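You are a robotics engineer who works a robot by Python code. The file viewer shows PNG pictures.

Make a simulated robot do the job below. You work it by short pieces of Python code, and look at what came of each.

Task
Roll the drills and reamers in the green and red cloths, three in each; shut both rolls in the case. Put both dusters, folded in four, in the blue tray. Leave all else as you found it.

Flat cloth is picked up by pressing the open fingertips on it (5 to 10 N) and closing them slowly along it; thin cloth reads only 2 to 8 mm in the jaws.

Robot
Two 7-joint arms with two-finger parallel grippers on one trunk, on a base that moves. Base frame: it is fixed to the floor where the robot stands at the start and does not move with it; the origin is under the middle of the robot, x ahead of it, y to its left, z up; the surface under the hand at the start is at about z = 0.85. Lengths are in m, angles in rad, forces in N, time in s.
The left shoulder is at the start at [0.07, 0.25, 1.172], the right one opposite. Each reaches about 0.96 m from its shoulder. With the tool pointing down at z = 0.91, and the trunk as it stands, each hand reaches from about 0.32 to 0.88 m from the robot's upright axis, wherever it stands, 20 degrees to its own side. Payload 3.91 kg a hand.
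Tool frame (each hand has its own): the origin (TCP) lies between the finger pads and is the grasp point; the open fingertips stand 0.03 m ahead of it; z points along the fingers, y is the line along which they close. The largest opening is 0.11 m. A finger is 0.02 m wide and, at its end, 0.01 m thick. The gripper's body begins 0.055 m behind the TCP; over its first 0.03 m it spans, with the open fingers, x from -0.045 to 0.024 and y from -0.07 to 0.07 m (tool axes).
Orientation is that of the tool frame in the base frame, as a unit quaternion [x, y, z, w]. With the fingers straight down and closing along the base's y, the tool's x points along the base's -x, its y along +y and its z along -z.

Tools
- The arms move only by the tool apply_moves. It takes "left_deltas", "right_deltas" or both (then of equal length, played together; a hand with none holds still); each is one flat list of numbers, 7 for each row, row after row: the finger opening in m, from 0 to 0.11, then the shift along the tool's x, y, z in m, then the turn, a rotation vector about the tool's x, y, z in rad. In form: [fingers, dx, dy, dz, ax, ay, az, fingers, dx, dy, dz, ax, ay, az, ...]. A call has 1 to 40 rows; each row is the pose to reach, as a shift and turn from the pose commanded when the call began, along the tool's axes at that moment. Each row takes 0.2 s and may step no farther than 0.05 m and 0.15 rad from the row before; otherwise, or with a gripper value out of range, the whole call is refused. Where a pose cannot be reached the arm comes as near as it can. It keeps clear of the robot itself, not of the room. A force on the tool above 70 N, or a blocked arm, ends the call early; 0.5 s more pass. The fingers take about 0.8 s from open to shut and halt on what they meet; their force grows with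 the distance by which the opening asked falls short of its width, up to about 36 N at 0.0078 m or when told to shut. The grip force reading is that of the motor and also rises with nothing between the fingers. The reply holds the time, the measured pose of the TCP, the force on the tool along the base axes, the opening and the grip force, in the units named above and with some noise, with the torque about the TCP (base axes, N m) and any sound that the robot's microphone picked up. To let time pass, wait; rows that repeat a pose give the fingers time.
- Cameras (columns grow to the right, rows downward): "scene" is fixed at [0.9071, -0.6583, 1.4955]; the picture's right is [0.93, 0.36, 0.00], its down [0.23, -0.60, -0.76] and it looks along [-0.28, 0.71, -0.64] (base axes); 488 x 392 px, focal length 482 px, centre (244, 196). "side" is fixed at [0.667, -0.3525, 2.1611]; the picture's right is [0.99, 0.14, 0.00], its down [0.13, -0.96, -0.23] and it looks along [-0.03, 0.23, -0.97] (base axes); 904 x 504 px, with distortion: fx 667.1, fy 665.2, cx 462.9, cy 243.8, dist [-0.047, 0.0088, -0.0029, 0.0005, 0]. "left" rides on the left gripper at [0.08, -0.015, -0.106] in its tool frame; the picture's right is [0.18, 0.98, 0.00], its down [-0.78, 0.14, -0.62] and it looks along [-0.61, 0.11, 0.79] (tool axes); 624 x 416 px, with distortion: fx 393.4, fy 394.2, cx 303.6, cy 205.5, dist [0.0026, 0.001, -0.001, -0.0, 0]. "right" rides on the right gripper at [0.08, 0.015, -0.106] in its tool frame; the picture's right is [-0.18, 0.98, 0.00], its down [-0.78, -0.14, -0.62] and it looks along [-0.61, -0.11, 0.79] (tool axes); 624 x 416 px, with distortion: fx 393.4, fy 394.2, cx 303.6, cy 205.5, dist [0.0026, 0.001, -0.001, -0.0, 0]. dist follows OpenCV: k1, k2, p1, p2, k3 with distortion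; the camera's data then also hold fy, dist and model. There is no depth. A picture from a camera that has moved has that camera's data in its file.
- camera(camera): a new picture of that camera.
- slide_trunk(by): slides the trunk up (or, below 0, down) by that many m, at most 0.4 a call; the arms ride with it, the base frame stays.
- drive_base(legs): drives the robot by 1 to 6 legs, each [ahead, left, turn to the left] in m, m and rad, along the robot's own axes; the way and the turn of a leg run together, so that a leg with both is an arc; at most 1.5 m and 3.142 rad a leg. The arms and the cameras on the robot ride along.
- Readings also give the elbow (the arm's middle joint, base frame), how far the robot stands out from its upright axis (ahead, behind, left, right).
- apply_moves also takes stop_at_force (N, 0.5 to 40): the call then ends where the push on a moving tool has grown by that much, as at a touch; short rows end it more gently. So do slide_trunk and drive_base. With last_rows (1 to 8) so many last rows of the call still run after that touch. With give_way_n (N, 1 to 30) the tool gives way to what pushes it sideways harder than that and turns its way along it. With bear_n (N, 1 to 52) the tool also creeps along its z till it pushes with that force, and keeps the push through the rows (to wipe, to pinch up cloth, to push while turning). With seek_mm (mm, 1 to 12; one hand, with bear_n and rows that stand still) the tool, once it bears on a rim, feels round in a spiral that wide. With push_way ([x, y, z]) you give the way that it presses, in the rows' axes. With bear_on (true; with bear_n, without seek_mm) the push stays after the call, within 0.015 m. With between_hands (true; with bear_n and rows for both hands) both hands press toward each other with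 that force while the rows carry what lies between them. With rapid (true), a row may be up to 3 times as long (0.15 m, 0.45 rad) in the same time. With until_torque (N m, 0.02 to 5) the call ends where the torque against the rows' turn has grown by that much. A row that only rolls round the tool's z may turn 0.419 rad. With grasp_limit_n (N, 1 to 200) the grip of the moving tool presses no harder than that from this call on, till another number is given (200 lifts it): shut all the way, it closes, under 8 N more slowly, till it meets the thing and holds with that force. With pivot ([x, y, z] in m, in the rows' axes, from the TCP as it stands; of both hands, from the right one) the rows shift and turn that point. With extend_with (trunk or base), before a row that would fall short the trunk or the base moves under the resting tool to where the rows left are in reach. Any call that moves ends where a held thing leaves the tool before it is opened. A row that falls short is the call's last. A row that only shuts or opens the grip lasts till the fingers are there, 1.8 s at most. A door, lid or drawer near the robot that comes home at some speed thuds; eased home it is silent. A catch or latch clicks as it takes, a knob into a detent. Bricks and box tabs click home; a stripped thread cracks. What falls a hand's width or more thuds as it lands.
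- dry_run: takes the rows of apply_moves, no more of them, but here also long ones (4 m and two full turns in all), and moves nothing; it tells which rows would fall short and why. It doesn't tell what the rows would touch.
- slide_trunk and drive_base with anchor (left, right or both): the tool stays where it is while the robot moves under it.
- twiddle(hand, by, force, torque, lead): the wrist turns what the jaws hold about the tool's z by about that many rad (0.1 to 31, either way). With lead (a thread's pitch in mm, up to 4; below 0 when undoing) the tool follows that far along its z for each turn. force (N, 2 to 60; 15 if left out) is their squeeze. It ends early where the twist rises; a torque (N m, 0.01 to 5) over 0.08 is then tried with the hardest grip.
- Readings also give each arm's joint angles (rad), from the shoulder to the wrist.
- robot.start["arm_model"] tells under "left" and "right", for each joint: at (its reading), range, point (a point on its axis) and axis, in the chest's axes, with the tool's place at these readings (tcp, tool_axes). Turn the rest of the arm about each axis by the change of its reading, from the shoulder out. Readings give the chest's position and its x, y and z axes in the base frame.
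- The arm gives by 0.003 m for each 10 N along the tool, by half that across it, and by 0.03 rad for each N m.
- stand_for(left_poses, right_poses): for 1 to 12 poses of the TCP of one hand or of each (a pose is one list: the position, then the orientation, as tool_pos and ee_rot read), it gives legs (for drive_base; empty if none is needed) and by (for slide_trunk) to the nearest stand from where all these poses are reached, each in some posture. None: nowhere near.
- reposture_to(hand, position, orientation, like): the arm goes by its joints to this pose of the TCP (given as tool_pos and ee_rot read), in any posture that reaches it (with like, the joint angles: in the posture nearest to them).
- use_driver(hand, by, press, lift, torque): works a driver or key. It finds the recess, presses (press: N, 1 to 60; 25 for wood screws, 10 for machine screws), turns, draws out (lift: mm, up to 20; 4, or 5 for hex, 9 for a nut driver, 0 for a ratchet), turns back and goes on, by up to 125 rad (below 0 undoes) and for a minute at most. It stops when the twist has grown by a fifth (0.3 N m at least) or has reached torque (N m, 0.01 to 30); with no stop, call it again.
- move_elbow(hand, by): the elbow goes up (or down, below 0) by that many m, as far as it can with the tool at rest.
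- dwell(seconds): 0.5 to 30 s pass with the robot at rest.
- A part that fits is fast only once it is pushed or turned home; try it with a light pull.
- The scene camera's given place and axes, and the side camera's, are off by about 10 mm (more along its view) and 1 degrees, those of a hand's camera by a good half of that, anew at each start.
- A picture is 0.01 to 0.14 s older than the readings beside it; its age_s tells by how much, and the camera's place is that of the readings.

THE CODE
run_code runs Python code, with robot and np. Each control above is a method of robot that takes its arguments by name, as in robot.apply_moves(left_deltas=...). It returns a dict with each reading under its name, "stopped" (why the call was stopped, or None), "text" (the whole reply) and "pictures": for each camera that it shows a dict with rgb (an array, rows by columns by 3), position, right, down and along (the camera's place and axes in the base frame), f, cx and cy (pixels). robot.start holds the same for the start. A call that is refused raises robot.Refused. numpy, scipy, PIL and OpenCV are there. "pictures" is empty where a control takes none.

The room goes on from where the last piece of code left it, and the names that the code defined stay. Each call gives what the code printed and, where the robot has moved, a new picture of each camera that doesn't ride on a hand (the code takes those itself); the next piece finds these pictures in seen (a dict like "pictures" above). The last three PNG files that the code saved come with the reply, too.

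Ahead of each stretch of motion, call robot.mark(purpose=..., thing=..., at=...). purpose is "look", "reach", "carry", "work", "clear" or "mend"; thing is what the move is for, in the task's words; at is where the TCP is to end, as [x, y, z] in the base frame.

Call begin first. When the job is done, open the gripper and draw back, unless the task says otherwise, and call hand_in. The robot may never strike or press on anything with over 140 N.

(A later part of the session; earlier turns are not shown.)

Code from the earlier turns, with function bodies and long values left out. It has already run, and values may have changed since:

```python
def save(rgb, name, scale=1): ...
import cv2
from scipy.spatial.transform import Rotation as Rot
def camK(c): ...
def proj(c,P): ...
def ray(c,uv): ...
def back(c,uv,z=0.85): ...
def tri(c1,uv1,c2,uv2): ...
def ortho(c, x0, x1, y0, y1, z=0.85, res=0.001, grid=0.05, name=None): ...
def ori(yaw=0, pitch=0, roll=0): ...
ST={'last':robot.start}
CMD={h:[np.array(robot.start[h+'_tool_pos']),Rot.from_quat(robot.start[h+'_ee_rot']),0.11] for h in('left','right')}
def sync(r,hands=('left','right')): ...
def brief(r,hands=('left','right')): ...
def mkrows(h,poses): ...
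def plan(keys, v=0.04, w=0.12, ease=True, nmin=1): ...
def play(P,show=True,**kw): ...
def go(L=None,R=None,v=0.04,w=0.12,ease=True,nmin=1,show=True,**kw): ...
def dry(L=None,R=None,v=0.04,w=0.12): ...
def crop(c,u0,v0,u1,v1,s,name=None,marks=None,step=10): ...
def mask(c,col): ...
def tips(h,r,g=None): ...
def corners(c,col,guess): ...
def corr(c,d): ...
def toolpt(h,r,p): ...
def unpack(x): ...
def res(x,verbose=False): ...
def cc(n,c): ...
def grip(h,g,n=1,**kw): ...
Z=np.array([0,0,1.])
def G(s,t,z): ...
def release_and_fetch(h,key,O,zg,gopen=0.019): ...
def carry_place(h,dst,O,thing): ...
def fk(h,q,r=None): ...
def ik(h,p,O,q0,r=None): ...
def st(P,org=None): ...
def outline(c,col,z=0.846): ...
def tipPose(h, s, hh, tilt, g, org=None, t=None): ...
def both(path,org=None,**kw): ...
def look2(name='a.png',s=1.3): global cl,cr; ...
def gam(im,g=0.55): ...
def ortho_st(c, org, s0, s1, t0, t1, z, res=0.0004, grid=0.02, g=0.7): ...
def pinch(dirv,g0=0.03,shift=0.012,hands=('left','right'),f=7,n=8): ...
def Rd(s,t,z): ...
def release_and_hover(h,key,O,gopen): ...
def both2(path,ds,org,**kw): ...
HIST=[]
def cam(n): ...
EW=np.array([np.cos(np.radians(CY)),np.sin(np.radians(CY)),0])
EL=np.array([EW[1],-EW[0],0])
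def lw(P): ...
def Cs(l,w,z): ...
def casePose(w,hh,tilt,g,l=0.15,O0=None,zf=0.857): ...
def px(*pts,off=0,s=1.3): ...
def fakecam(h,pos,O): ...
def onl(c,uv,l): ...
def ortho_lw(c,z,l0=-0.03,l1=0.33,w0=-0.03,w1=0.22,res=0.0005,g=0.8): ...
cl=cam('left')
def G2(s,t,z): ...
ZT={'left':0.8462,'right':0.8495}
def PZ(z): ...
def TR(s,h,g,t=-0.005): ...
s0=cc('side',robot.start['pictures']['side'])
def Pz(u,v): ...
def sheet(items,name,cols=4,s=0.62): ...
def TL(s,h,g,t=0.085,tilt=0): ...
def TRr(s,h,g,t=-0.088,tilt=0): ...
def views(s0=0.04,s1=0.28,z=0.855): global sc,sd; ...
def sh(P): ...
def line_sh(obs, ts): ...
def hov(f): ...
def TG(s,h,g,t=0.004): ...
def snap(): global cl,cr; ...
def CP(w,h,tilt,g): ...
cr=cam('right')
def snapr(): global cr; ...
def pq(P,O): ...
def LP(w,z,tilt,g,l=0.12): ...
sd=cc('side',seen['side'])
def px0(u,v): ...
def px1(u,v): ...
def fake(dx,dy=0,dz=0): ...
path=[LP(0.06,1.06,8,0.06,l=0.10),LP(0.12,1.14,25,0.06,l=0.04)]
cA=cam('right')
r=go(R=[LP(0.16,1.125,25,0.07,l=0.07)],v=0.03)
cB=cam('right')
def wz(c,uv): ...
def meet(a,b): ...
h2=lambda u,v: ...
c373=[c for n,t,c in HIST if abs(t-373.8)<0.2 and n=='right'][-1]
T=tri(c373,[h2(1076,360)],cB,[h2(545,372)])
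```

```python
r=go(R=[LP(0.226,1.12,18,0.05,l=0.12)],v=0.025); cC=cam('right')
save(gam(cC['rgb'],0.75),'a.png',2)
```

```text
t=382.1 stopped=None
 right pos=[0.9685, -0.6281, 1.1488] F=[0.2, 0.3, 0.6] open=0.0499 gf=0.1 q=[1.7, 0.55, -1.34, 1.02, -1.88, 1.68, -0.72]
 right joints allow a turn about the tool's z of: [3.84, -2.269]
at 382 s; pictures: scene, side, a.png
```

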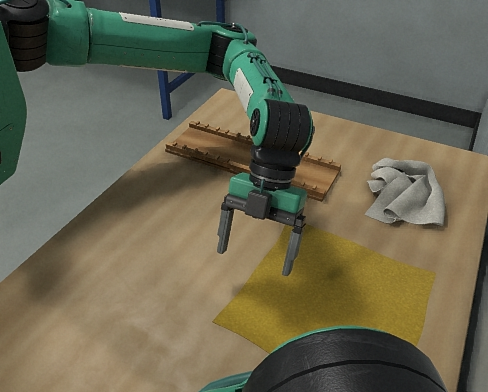

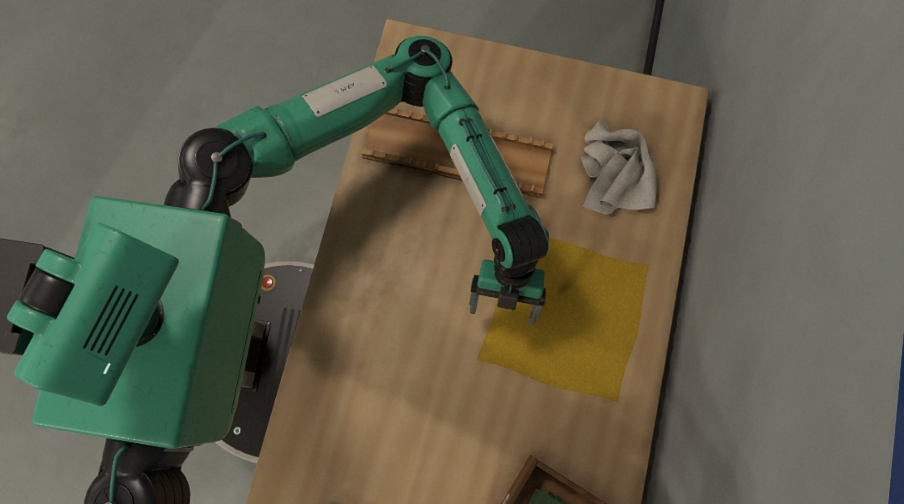

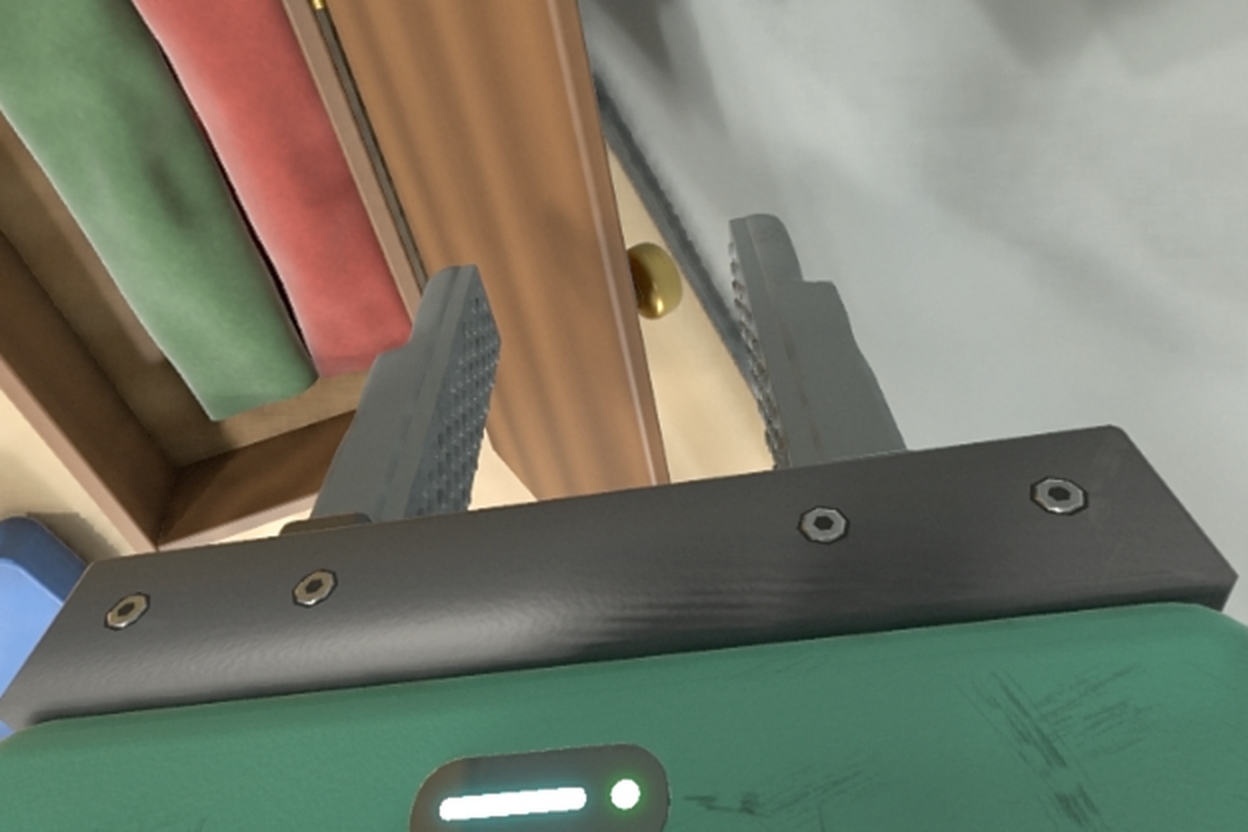

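```python
for a,b in [((807,60),(572,60)),((809,150),(600,220)),((820,455),(648,460))]:
    print('inner',meet(wz(cB,h2(*a)),wz(cC,h2(*b))))
for a,b in [((828,60),(590,60)),((830,150),(621,220)),((835,455),(665,460))]:
    print('outer',meet(wz(cB,h2(*a)),wz(cC,h2(*b))))
print('hinge',meet(wz(cA,h2(880,38)),wz(cC,h2(319,8))),meet(wz(cB,h2(464,106)),wz(cC,h2(319,8))))
o,d,l0,dl=wz(cC,h2(660,280))
for z in (1.05,1.06,1.07): t=(z-o[1])/d[1]; print('knob',o+d*t,l0+dl*t)
for a,b in [((2,240),(2,385)),((212,530),(140,552))]:
    print('rim',meet(wz(cA,h2(400,268)),wz(cC,h2(*b))),meet(wz(c373,h2(450,255)),wz(cC,h2(*b))))
```

```text
inner (array([0.23485431, 1.08991346]), np.float64(0.05156575774492792), np.float64(0.08391434868566769))
inner (array([0.23375881, 1.09151877]), np.float64(0.07349371085855706), np.float64(0.11904329999371836))
inner (array([0.23319362, 1.09494511]), np.float64(0.17820377231675055), np.float64(0.1920365795998797))
outer (array([0.23742545, 1.09480402]), np.float64(0.051499677093414464), np.float64(0.08364188782169273))
outer (array([0.23790358, 1.09481332]), np.float64(0.07396013459957042), np.float64(0.11907529190335131))
outer (array([0.23753396, 1.09731709]), np.float64(0.1787836116319583), np.float64(0.19207677184047714))
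hinge (array([0.18375727, 0.91886615]), np.float64(0.08328619505870224), np.float64(0.08483520102745158)) (array([0.18384843, 0.92153257]), np.float64(0.08245276061908821), np.float64(0.08450331939156067))
knob [0.25835349 1.05      ] 0.16296071568568504
knob [0.25536851 1.06      ] 0.15723451995139281
knob [0.25238354 1.07      ] 0.1515083242171006
rim (array([-0.00234467,  0.90240346]), np.float64(0.13234504197524818), np.float64(0.19664075941664597)) (array([-0.00703945,  0.89389773]), np.float64(0.1647586908254295), np.float64(0.20030463734280957))
rim (array([-0.00320064,  0.89861398]), np.float64(0.13403417129895864), np.float64(0.3099571306235358)) (array([-0.0086141,  0.8887452]), np.float64(0.16711461740770978), np.float64(0.3172517347180934))
at 382 s; pictures: none, as the robot has not moved
```

```python
HW=np.array([0.185,0.917]); RL=0.182
def lidPose(phi,tau,g,d,l=0.10):
    f,t=np.radians([phi,tau]); a=np.array([-np.sin(t),np.cos(t)]); n=np.array([np.cos(t),np.sin(t)])
    c=HW+RL*np.array([-np.cos(f),np.sin(f)])-d*a+n*g/2
    return LP(c[0],c[1],tau,g,l=l)
robot.mark(purpose='work',thing='case lid',at=list(lidPose(9,30,0.07,0.014)[0]))
path=[LP(0.231,1.098,15,0.038,l=0.103),LP(0.2316,1.0722,15,0.034,l=0.10),lidPose(90,15,0.034,0.027),lidPose(82,15,0.034,0.023),lidPose(72,15,0.034,0.02),lidPose(60,18,0.038,0.018)]
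r=go(R=path,v=[0.015,0.012,0.01,0.011,0.014,0.016])
cD=cam('right'); save(gam(cD['rgb'],0.75),'a.png',2)
```

```text
t=386.4 stopped=None
 right pos=[0.8792, -0.5652, 1.0925] F=[-0.5, 0.1, -0.2] open=0.0372 gf=0.1 q=[1.59, 0.68, -1.34, 1.5, -1.87, 1.7, -0.38]
 right joints allow a turn about the tool's z of: [3.491, -2.618]
at 386 s; pictures: scene, side, a.png
```

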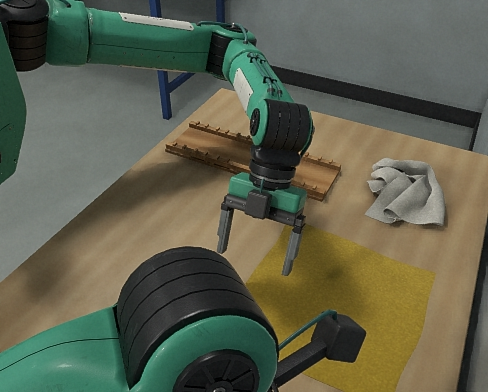

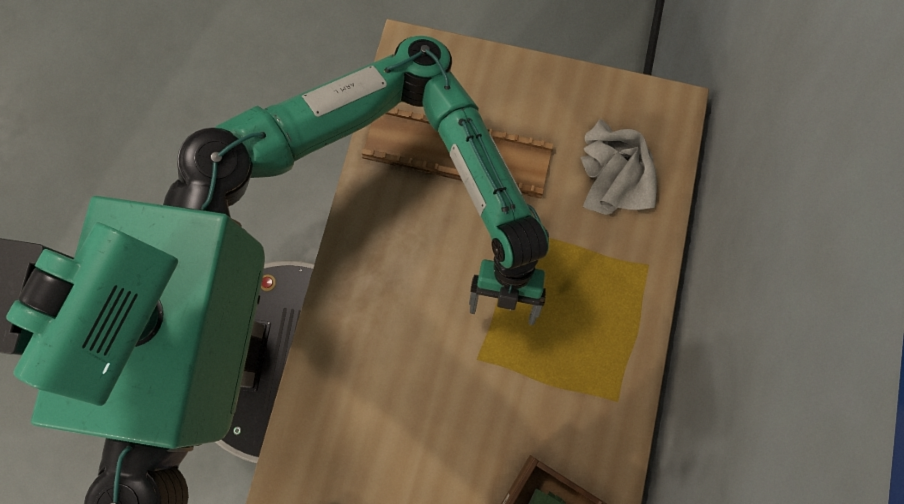

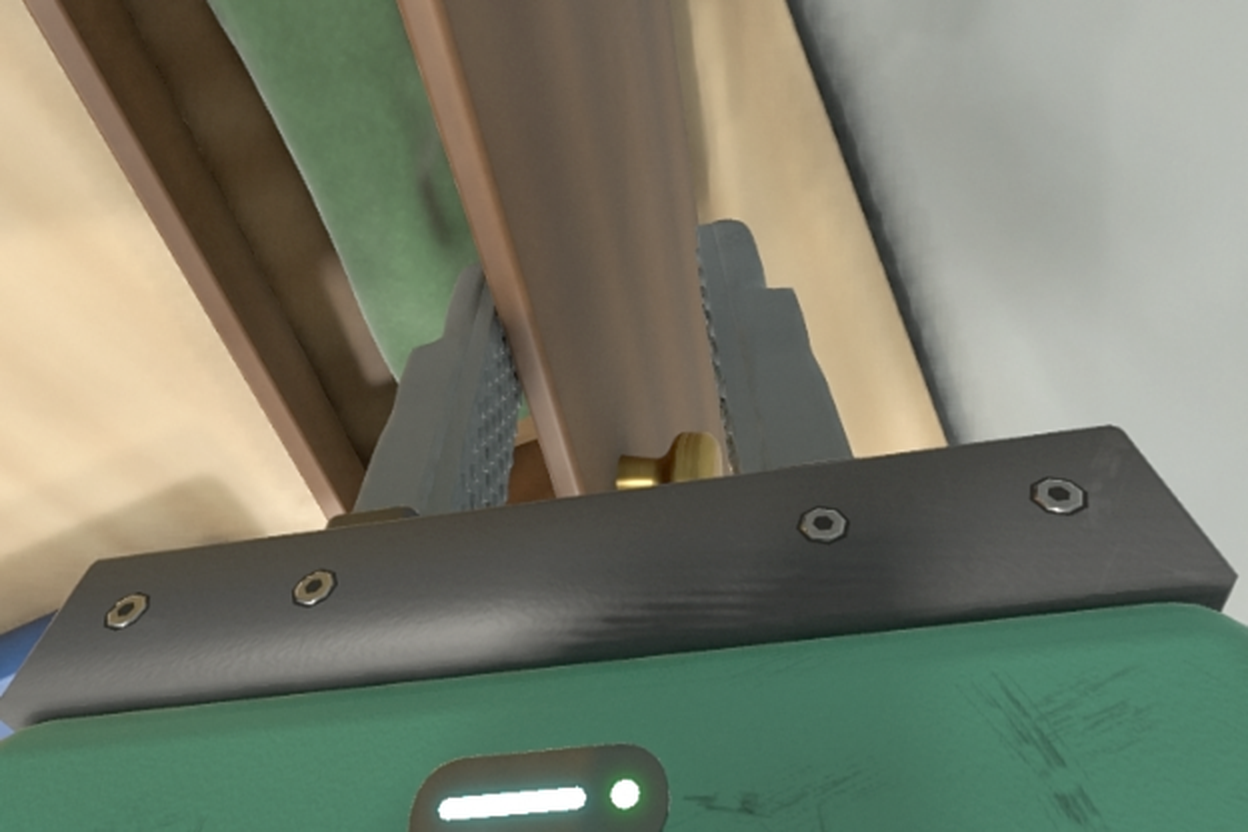

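```python
def padDepth(c,uv,g):
    r=ST['last']; P=np.array(r['right_tool_pos']); O=Rot.from_quat(r['right_ee_rot'])
    o,v=ray(c,[uv]); o=O.inv().apply(o-P); v=O.inv().apply(v[0]); t=(-g/2-o[1])/v[1]; return o+v*t
print(padDepth(cD,h2(497,312),0.0372),padDepth(cD,h2(520,372),0.0372),padDepth(cD,h2(482,266),0.0372))
o,d,_,_=wz(cD,h2(430,100)); print(o,d)
path=[lidPose(45,22,0.046,0.018),lidPose(30,26,0.058,0.018),lidPose(18,29,0.068,0.017),lidPose(9,30,0.07,0.015)]
r=go(R=path,v=[0.016,0.016,0.013,0.009])
cE=cam('right'); save(gam(cE['rgb'],0.75),'a.png',2)
```

```text
[ 0.00860361 -0.0186      0.01067732] [-0.00719446 -0.0186      0.01383747] [ 0.01826222 -0.0186      0.01021976]
[0.08841773 1.20504895] [ 0.04689042 -0.9714723 ]
t=389.3 stopped=None
 right pos=[0.8057, -0.5307, 0.9764] F=[-2.3, 1.1, -0.5] open=0.0682 gf=1.2 q=[1.42, 0.76, -1.46, 1.9, -2.2, 1.6, -0.03]
 right joints allow a turn about the tool's z of: [3.491, -3.142]
at 389 s; pictures: scene, side, a.png
```

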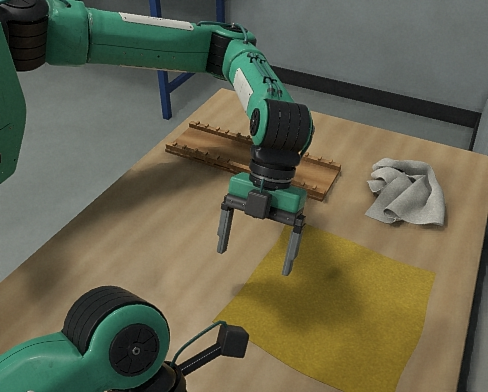

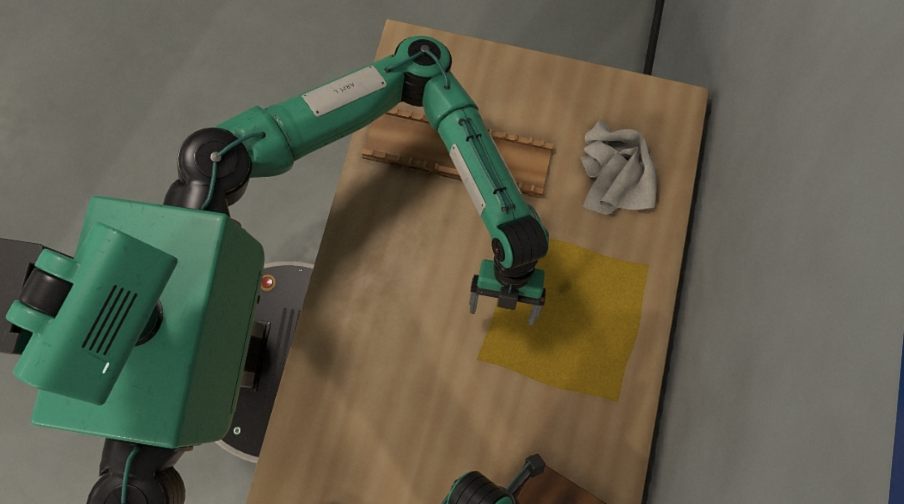

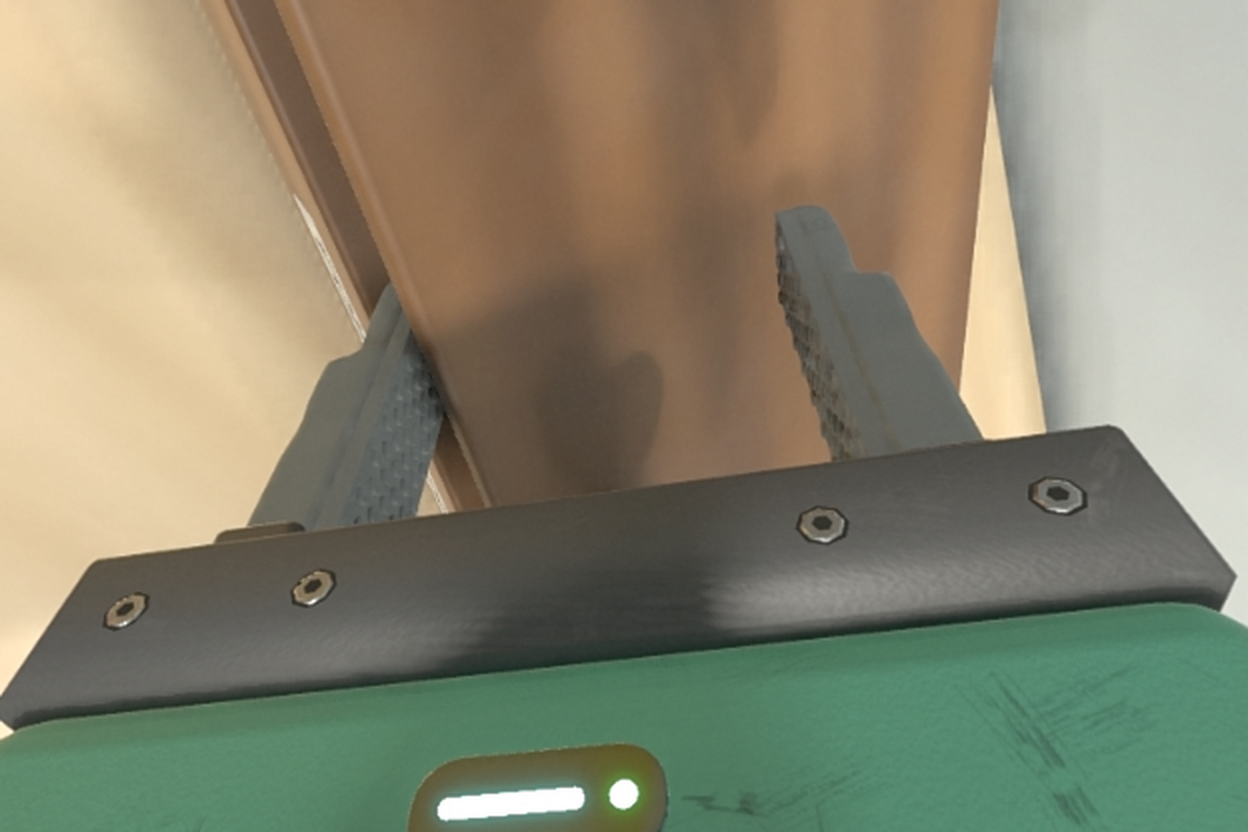

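```python
def PF(w,z,tau=30,g=0.07,l=0.10):
    t=np.radians(tau); return LP(w+np.cos(t)*g/2,z+np.sin(t)*g/2,tau,g,l=l)
rows=[PF(0.0115,0.929),PF(0.010,0.926),PF(0.008,0.9235),PF(0.0062,0.9218),PF(0.0045,0.9205),PF(0.003,0.9193),PF(0.0015,0.9183),PF(0.0,0.9175),PF(-0.002,0.917),PF(-0.005,0.917),PF(-0.01,0.918)]
r=play({'right':rows}); print([l for l in r['text'].split('\n') if 'sound' in l or 'thud' in l])
cE=cam('right'); save(gam(cE['rgb'],0.75),'a.png',2)
```

```text
t=392.0 stopped=None
 right pos=[0.7886, -0.5237, 0.9705] F=[9.7, -5.9, 19.7] open=0.0673 gf=0.0 q=[1.4, 0.77, -1.46, 1.96, -2.22, 1.62, 0.01]
 right joints allow a turn about the tool's z of: [3.491, -3.316]
[]
at 392 s; pictures: scene, side, a.png
```

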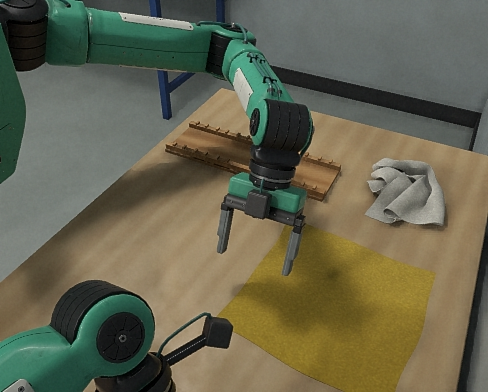

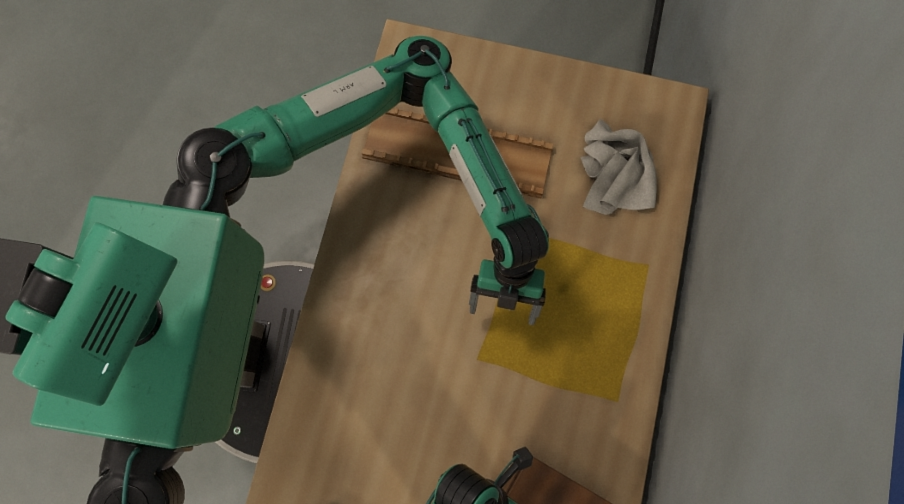

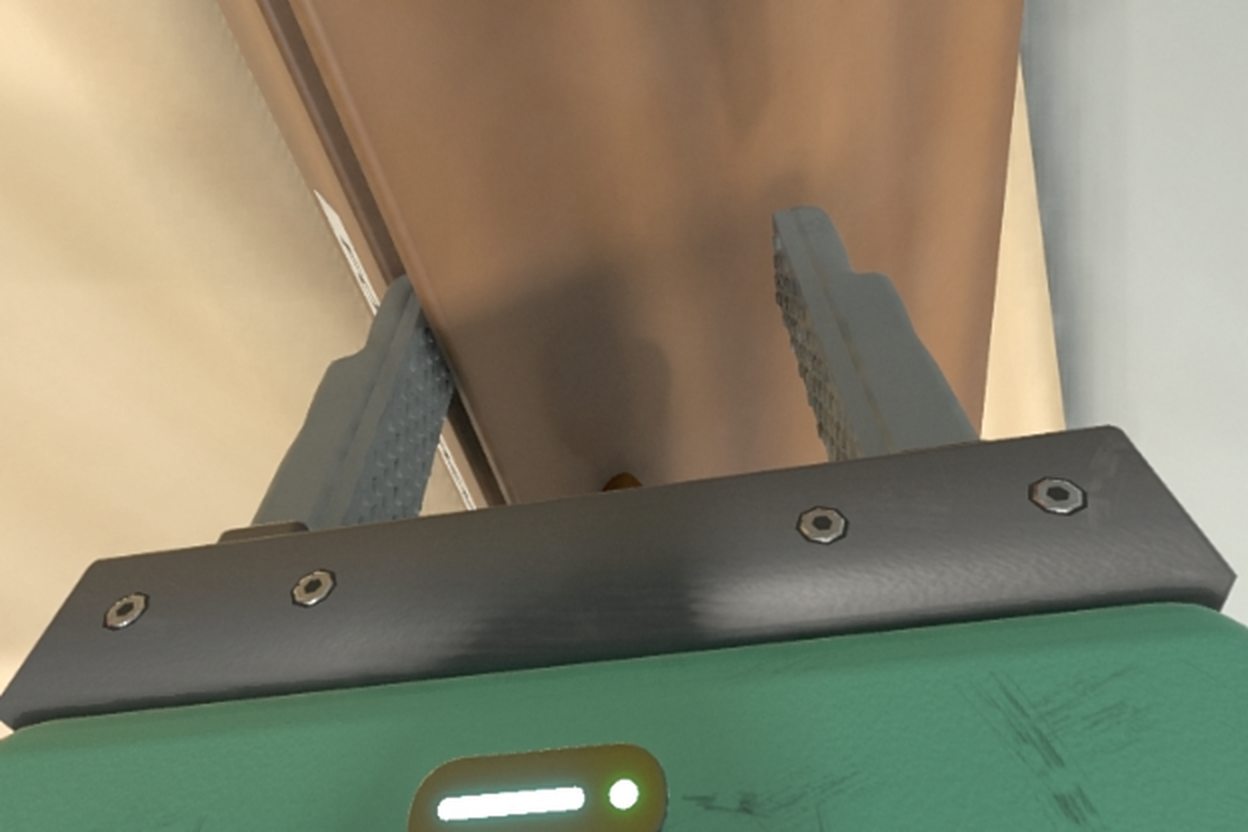

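```python
r=ST['last']; P=np.array(r['right_tool_pos']); O=Rot.from_quat(r['right_ee_rot'])
pf=P+O.apply([0,-0.0337,0.03]); print('Pf',lw(pf),pf[2],'cmd',CMD['right'][0],np.degrees((O.inv()*CMD['right'][1]).as_rotvec()))
sd2=cc('side',seen['side'])
a=ortho(sd,0.7,1.1,-0.56,-0.38,z=0.92,res=0.0005,grid=0.02); b=ortho(sd2,0.7,1.1,-0.56,-0.38,z=0.92,res=0.0005,grid=0.02)
save(np.vstack([a,b]),'a.png',1.5)
print(padDepth(cE,h2(419,312),0.0673),padDepth(cE,h2(452,375),0.0673))
save(gam(np.asarray(cE['rgb'])[60:270,120:300],0.7),'b.png',5)
```

```text
Pf [[ 0.1   -0.004]] 0.9275098690489291 cmd [ 0.7886 -0.5237  0.9705] [0. 0. 0.]
[ 0.00975748 -0.03365     0.01383076] [-0.00829812 -0.03365     0.01864382]
at 392 s; pictures: a.png, b.png
```

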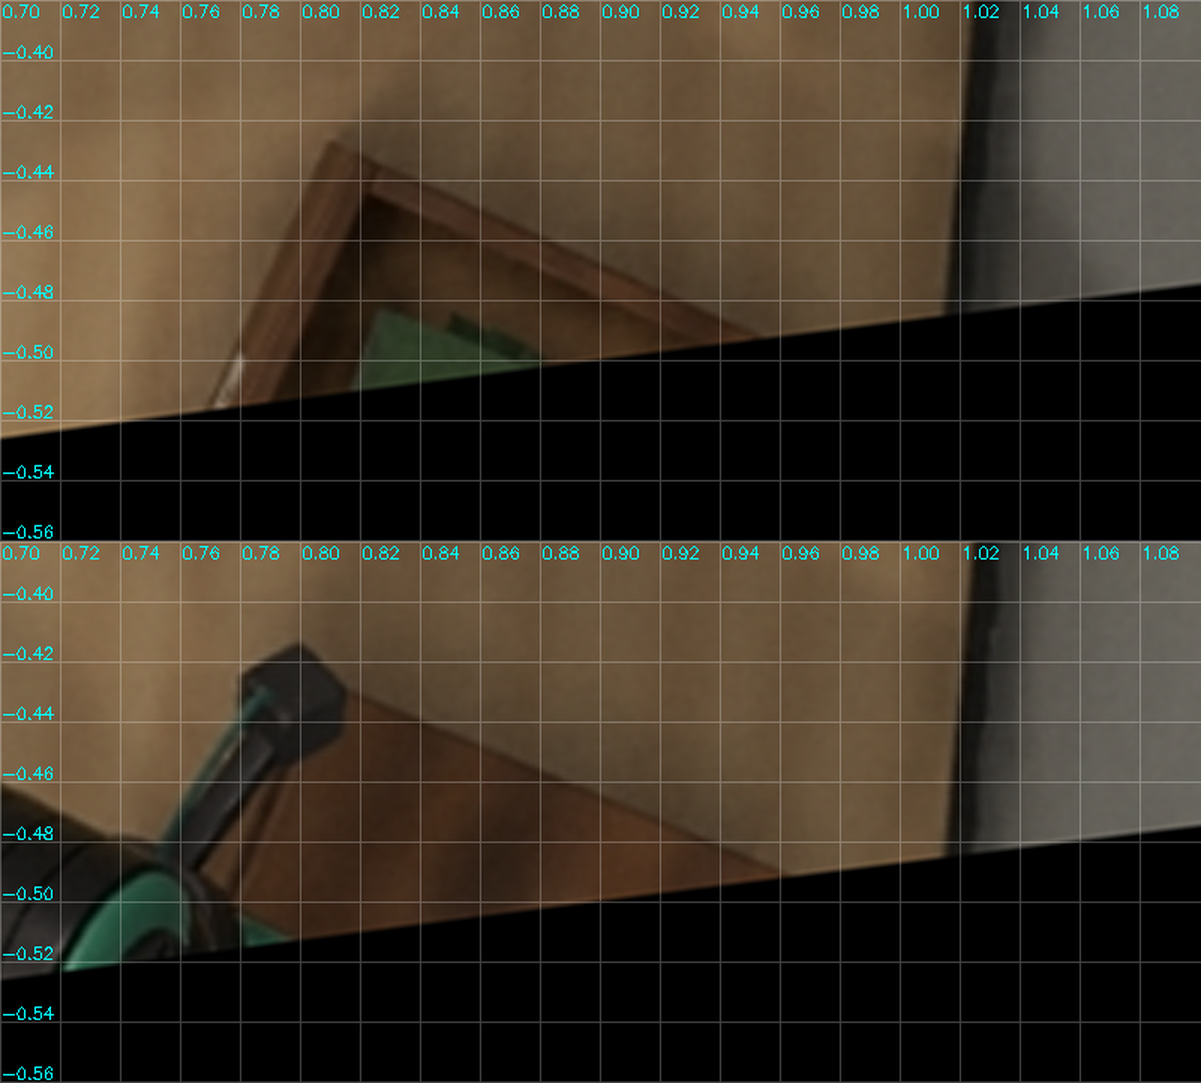

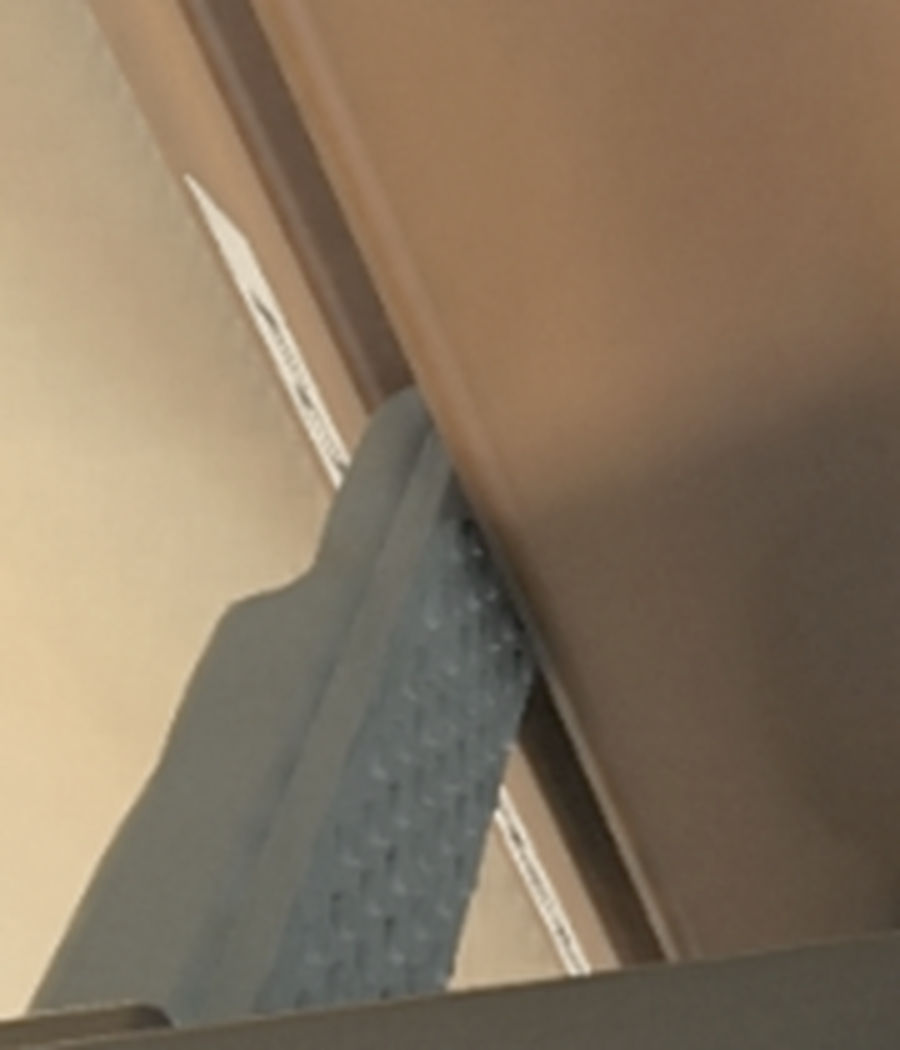

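```python
CMD['right'][0],CMD['right'][1]=PF(-0.01,0.918)[:2]
robot.mark(purpose='work',thing='case lid',at=list(PF(-0.025,0.928)[0]))
rows=[PF(-0.007,0.9235),PF(-0.0045,0.929),PF(-0.006,0.9287),PF(-0.0075,0.928),PF(-0.009,0.9272),PF(-0.0105,0.9264),PF(-0.012,0.9257),PF(-0.014,0.9255),PF(-0.018,0.926),PF(-0.026,0.929)]
r=play({'right':rows})
cE=cam('right'); save(gam(cE['rgb'],0.75),'a.png',2)
```

```text
t=394.6 stopped=None
 right pos=[0.7711, -0.5149, 0.9728] F=[0.1, -0.1, -0.1] open=0.0700 gf=0.0 q=[1.4, 0.77, -1.45, 2.0, -2.21, 1.65, 0.05]
 right joints allow a turn about the tool's z of: [3.316, -3.316] | heard: thud
at 395 s; pictures: scene, side, a.png
```

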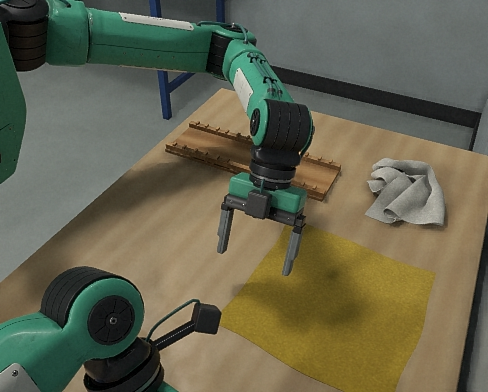

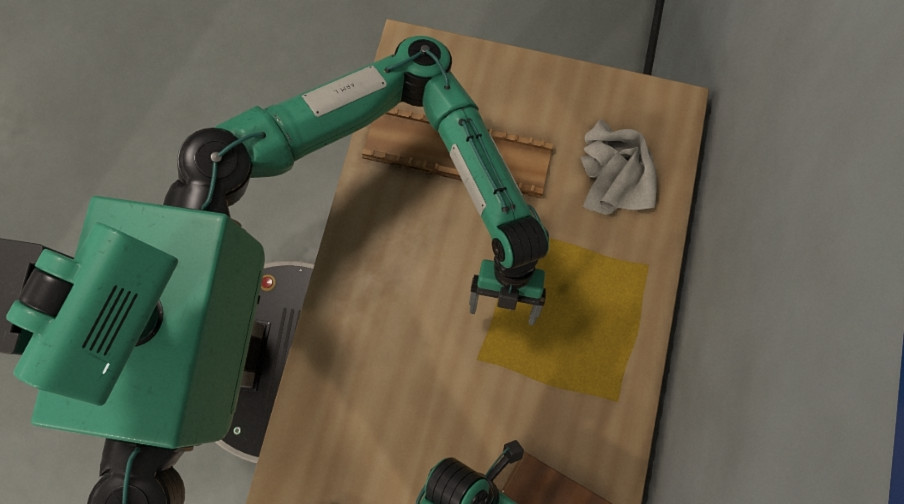

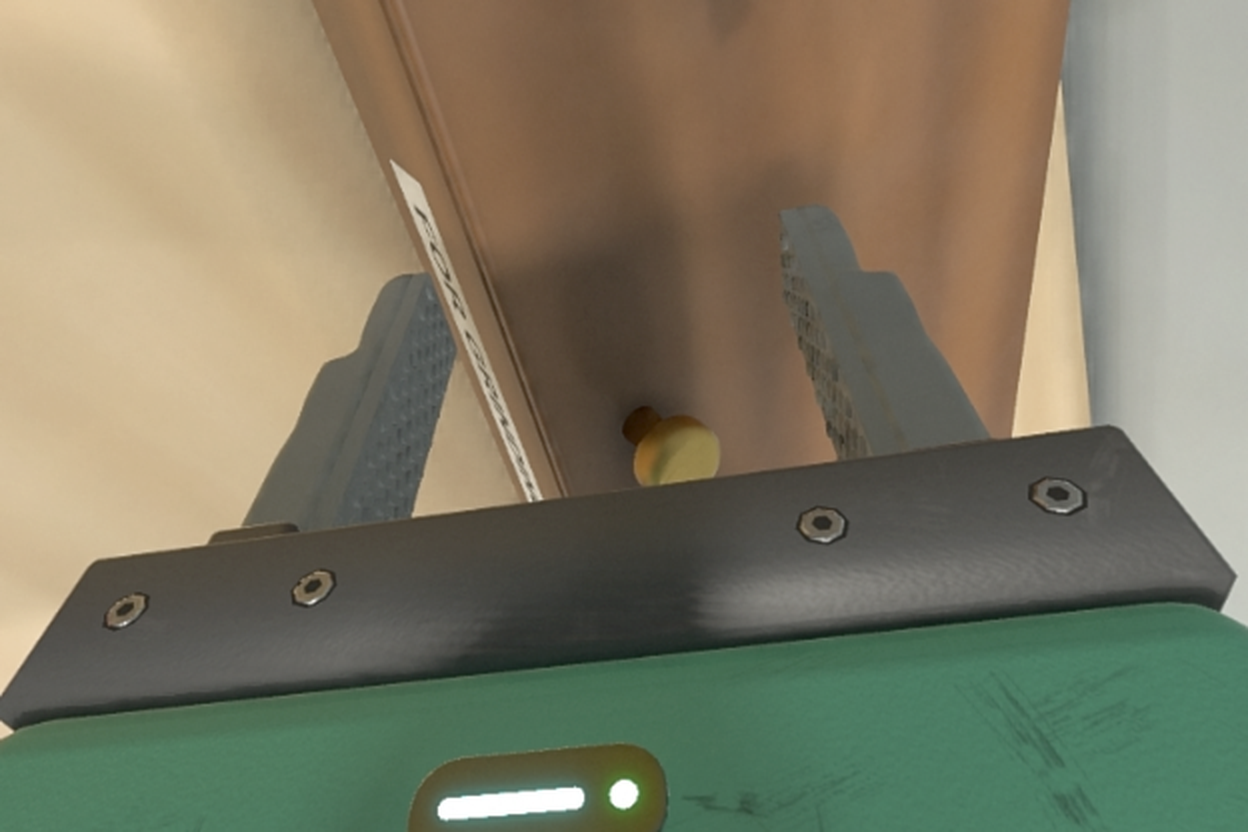

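```python
im=ortho(s0,0.66,1.06,-0.35,0.05,z=0.847,res=0.0005,grid=0)
hsv=cv2.cvtColor(cv2.GaussianBlur(im,(0,0),2),cv2.COLOR_RGB2HSV)
m=(hsv[...,1]>165)&(hsv[...,0]>17)&(hsv[...,0]<35)
m=cv2.morphologyEx(m.astype(np.uint8),cv2.MORPH_OPEN,np.ones((5,5)))
cs,_=cv2.findContours(m,cv2.RETR_EXTERNAL,cv2.CHAIN_APPROX_NONE); c=max(cs,key=cv2.contourArea)[:,0]
YP=np.c_[0.66+c[:,0]*0.0005,0.05-c[:,1]*0.0005]
def corners(P,yaw):
    a=np.array([np.cos(yaw),np.sin(yaw)]); b=np.array([-a[1],a[0]])
    return {k:P[np.argmax(P@(sa*a+sb*b))] for k,sa,sb in (('NL',-1,1),('FL',1,1),('NR',-1,-1),('FR',1,-1))}
YC=corners(YP,np.radians(-8.5)); print(YC)
ctr=np.mean(list(YC.values()),0); av=(YC['FL']+YC['FR']-YC['NL']-YC['NR']); av/=np.linalg.norm(av); bv=np.array([-av[1],av[0]])
print(ctr,np.degrees(np.arctan2(av[1],av[0])),[np.linalg.norm(YC[i]-YC[j]).round(4) for i,j in(('NL','FL'),('NR','FR'),('NL','NR'),('FL','FR'))])
A=(YP-ctr)@av; B=(YP-ctr)@bv
for b in (0.125,0.115,0.06,0,-0.06,-0.115,-0.125):
    s=np.abs(B-b)<0.002; print(b,A[s&(A<0)].mean().round(4),A[s&(A>0)].mean().round(4))
for a in (-0.12,-0.06,0,0.06,0.12):
    s=np.abs(A-a)<0.002; print('a',a,B[s&(B<0)].mean().round(4),B[s&(B>0)].mean().round(4))
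cv2.drawContours(im,[c[:,None]],-1,(255,0,255),1); save(im,'a.png')
```

```text
{'NL': array([0.736 , 0.0085]), 'FL': array([ 1.012, -0.035]), 'NR': array([ 0.6965, -0.265 ]), 'FR': array([ 0.9735, -0.3095])}
[ 0.8545  -0.15025] -9.041779411479316 [np.float64(0.2794), np.float64(0.2806), np.float64(0.2763), np.float64(0.2772)]
0.125 -0.1412 0.1391
0.115 -0.1398 0.1394
0.06 -0.1318 0.1428
0 -0.1339 0.1486
-0.06 -0.1323 0.1426
-0.115 -0.1371 0.1419
-0.125 -0.1379 0.1426
a -0.12 -0.1389 0.1376
a -0.06 -0.1397 0.1358
a 0 -0.146 0.136
a 0.06 -0.1433 0.1324
a 0.12 -0.1398 0.1378
at 395 s; pictures: a.png
```

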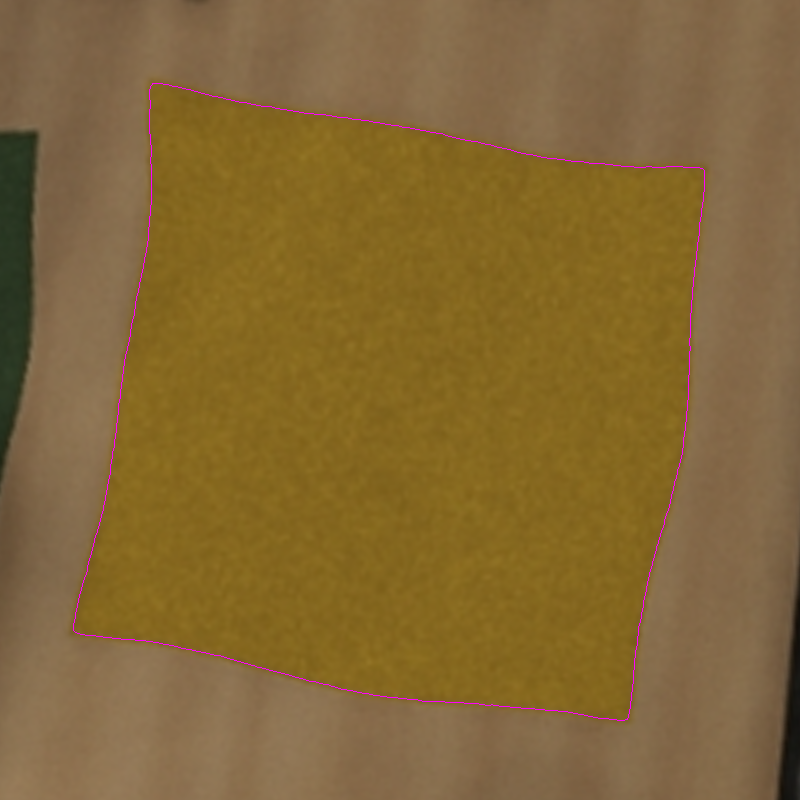

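```python
YO=np.r_[ctr,0]; YA=np.r_[av,0]; YB=np.r_[bv,0]; OY=ori(-99)
def DP(h,a,b,hh,g,tilt=0,org=None,A=None,O0=None):
    org=YO if org is None else org; A=YA if A is None else A; B=np.cross(Z,A); O0=OY if O0 is None else O0
    O=Rot.from_rotvec(-B*np.radians(tilt))*O0     # tilt>0: the body leans toward -A
    return (org+a*A+b*B+Z*(ZT[h]+hh)-O.apply([0,0,0.03]),O,g)
Lk=[DP('left',-0.09,0.02,0.075,0.08),DP('left',-0.02,0.095,0.07,0.055),DP('left',0.0,0.112,0.045,0.048)]
Rk=[PF(-0.04,0.965,tau=24,g=0.065,l=0.08),DP('right',-0.01,-0.17,0.10,0.052,tilt=5),DP('right',0.002,-0.122,0.045,0.048)]
dry(L=Lk,R=Rk)
robot.mark(purpose='reach',thing='yellow duster',at=list(DP('left',0,0.112,0,0)[0]))
r=go(L=Lk,R=Rk,v=[0.03,0.04,0.03])
look2('a.png')
def ortho_ab(c,org,A,a0,a1,b0,b1,z,res=0.0005,grid=0.02,g=0.7):
    B=np.cross(Z,A); aa=np.arange(a0,a1,res); bb=np.arange(b1,b0,-res); S,T=np.meshgrid(aa,bb)
    P=org[None]*[1,1,0]+S.ravel()[:,None]*A+T.ravel()[:,None]*B+Z*z
    uv=proj(c,P); im=cv2.remap(np.asarray(c['rgb']).astype(np.uint8),uv[:,0].reshape(S.shape).astype(np.float32),uv[:,1].reshape(S.shape).astype(np.float32),cv2.INTER_CUBIC)
    im=np.ascontiguousarray(gam(im,g)); ov=im.copy(); lab=[]
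    for s in np.arange(np.ceil(a0/grid)*grid,a1,grid):
        u=int(round((s-a0)/res)); cv2.line(ov,(u,0),(u,im.shape[0]),(255,255,255),1); lab.append(('%.2f'%s,(u+1,11)))
    for t in np.arange(np.ceil(b0/grid)*grid,b1,grid):
        v=int(round((b1-t)/res)); cv2.line(ov,(0,v),(im.shape[1],v),(255,255,255),1); lab.append(('%.2f'%t,(1,v-2)))
    im=cv2.addWeighted(ov,0.22,im,0.78,0)
    for a,b in lab: cv2.putText(im,a,b,0,0.33,(0,255,255),1)
    return im
out=[]
for c,z in ((cl,0.846),(cr,0.849)):
    im=ortho_ab(c,YO,YA,-0.18,0.18,-0.18,0.18,z,res=0.00045)
    for a,b in zip(A[::6],B[::6]): cv2.circle(im,(int((a+0.18)/0.00045),int((0.18-b)/0.00045)),1,(255,0,255),-1)
    out.append(im)
save(np.hstack(out),'b.png')
```

```text
12 rows: every row is in reach
t=398.8 stopped=None
 left pos=[0.8712, -0.0391, 0.9213] F=[0.3, -0.3, 0.1] open=0.0493 gf=0.0 q=[1.35, 0.65, -1.36, 1.33, 1.38, -1.6, -1.06]
 right pos=[0.838, -0.2707, 0.9249] F=[0.0, 0.2, 0.6] open=0.0480 gf=0.1 q=[1.38, 0.12, -1.41, 1.19, -1.8, 1.62, -0.36]
 left joints allow a turn about the tool's z of: [1.92, -4.189] | right joints allow a turn about the tool's z of: [3.665, -2.618]
at 399 s; pictures: scene, side, a.png, b.png
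```

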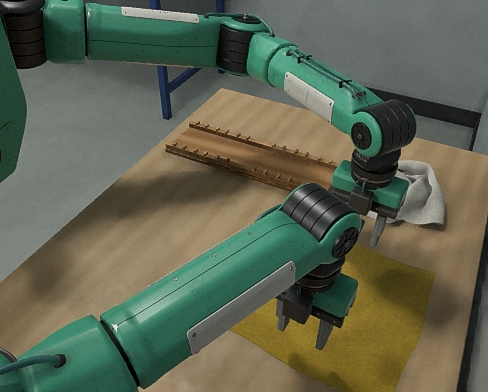

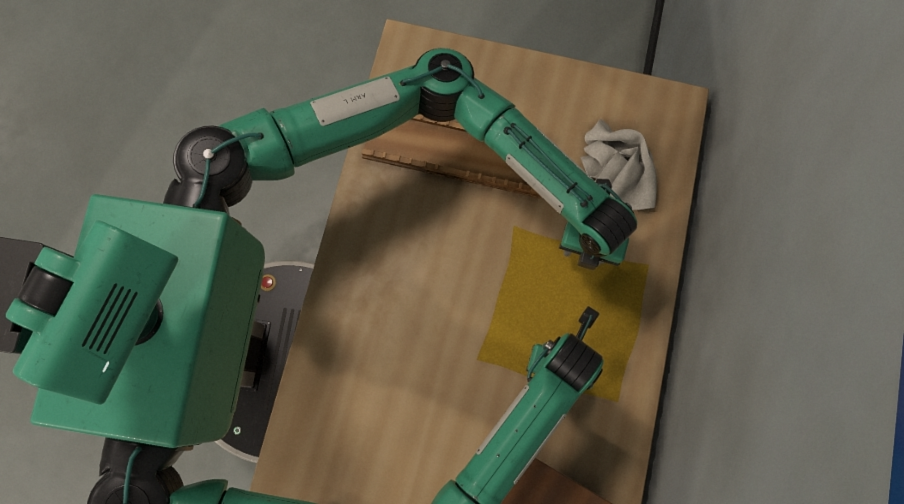

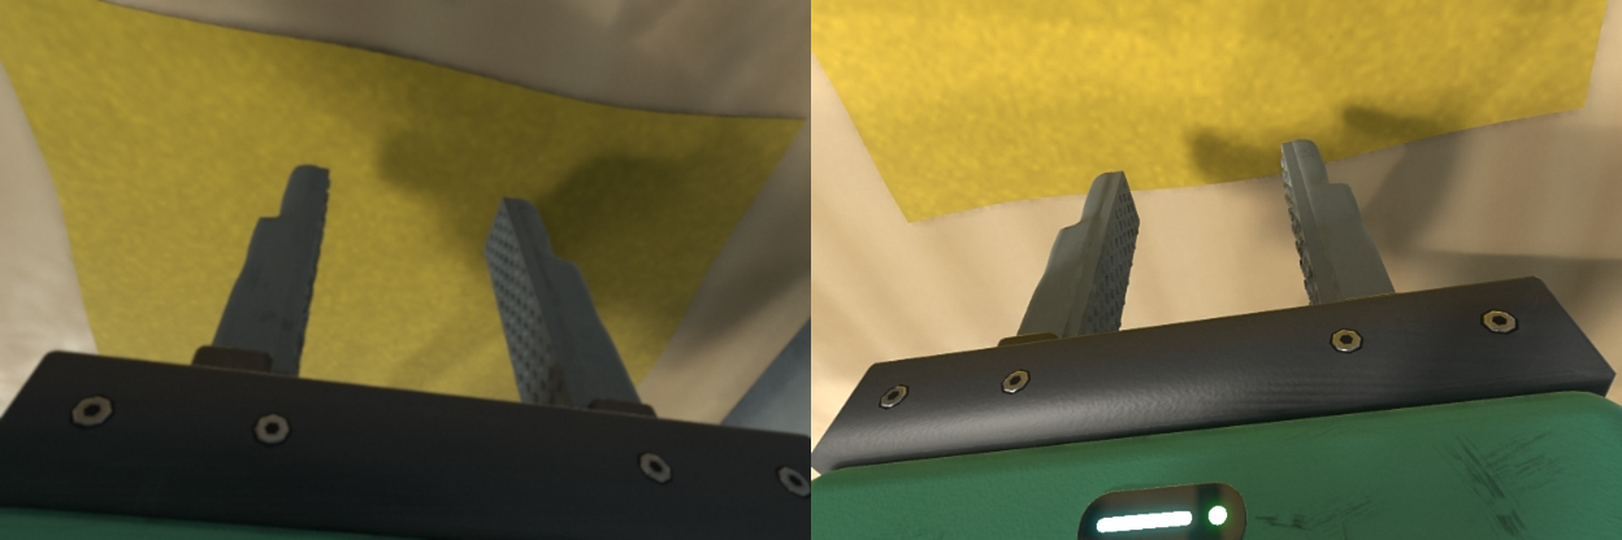

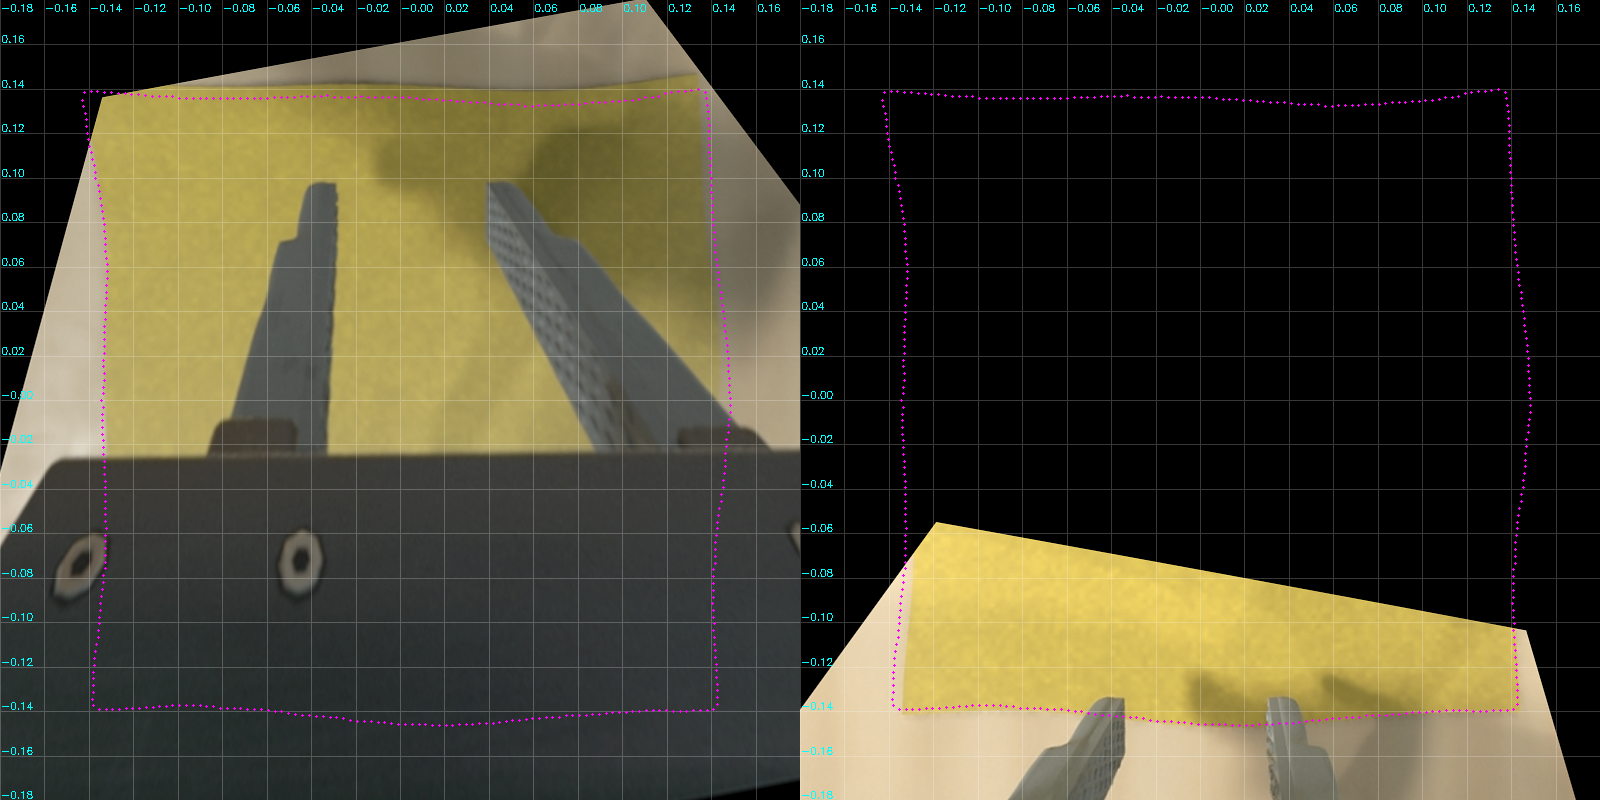

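```python
r=go(L=[DP('left',-0.002,0.116,0.012,0.048),DP('left',-0.002,0.116,0.002,0.048)],R=[DP('right',0.0035,-0.123,0.012,0.048),DP('right',0.0035,-0.123,0.002,0.048)],v=[0.02,0.008],show=False)
def pinch2(g0,hands=('left','right'),f=7,n=8,dirv=None,shift=0,pre=2):
    rows={h:[tuple(CMD[h])]*pre+[(CMD[h][0]+(0 if dirv is None else (dirv[h] if isinstance(dirv,dict) else dirv)*shift*min(1,i/n)),CMD[h][1],g0*max(0,1-i/n)) for i in range(1,n+3)] for h in hands}
    return play(rows,bear_n=f)
r=pinch2(0.048,pre=3)
look2('a.png')
```

```text
t=404.4 stopped=None
 left pos=[0.8702, -0.0353, 0.8757] F=[-0.4, -0.2, 6.7] open=0.0024 gf=36.4 q=[1.31, 0.65, -1.4, 1.31, 1.36, -1.52, -1.08]
 right pos=[0.8393, -0.2722, 0.878] F=[-1.0, 0.1, 7.7] open=0.0024 gf=35.7 q=[1.33, 0.12, -1.44, 1.16, -1.83, 1.56, -0.38]
 left joints allow a turn about the tool's z of: [1.92, -4.189] | right joints allow a turn about the tool's z of: [3.491, -2.618]
at 404 s; pictures: scene, side, a.png
```

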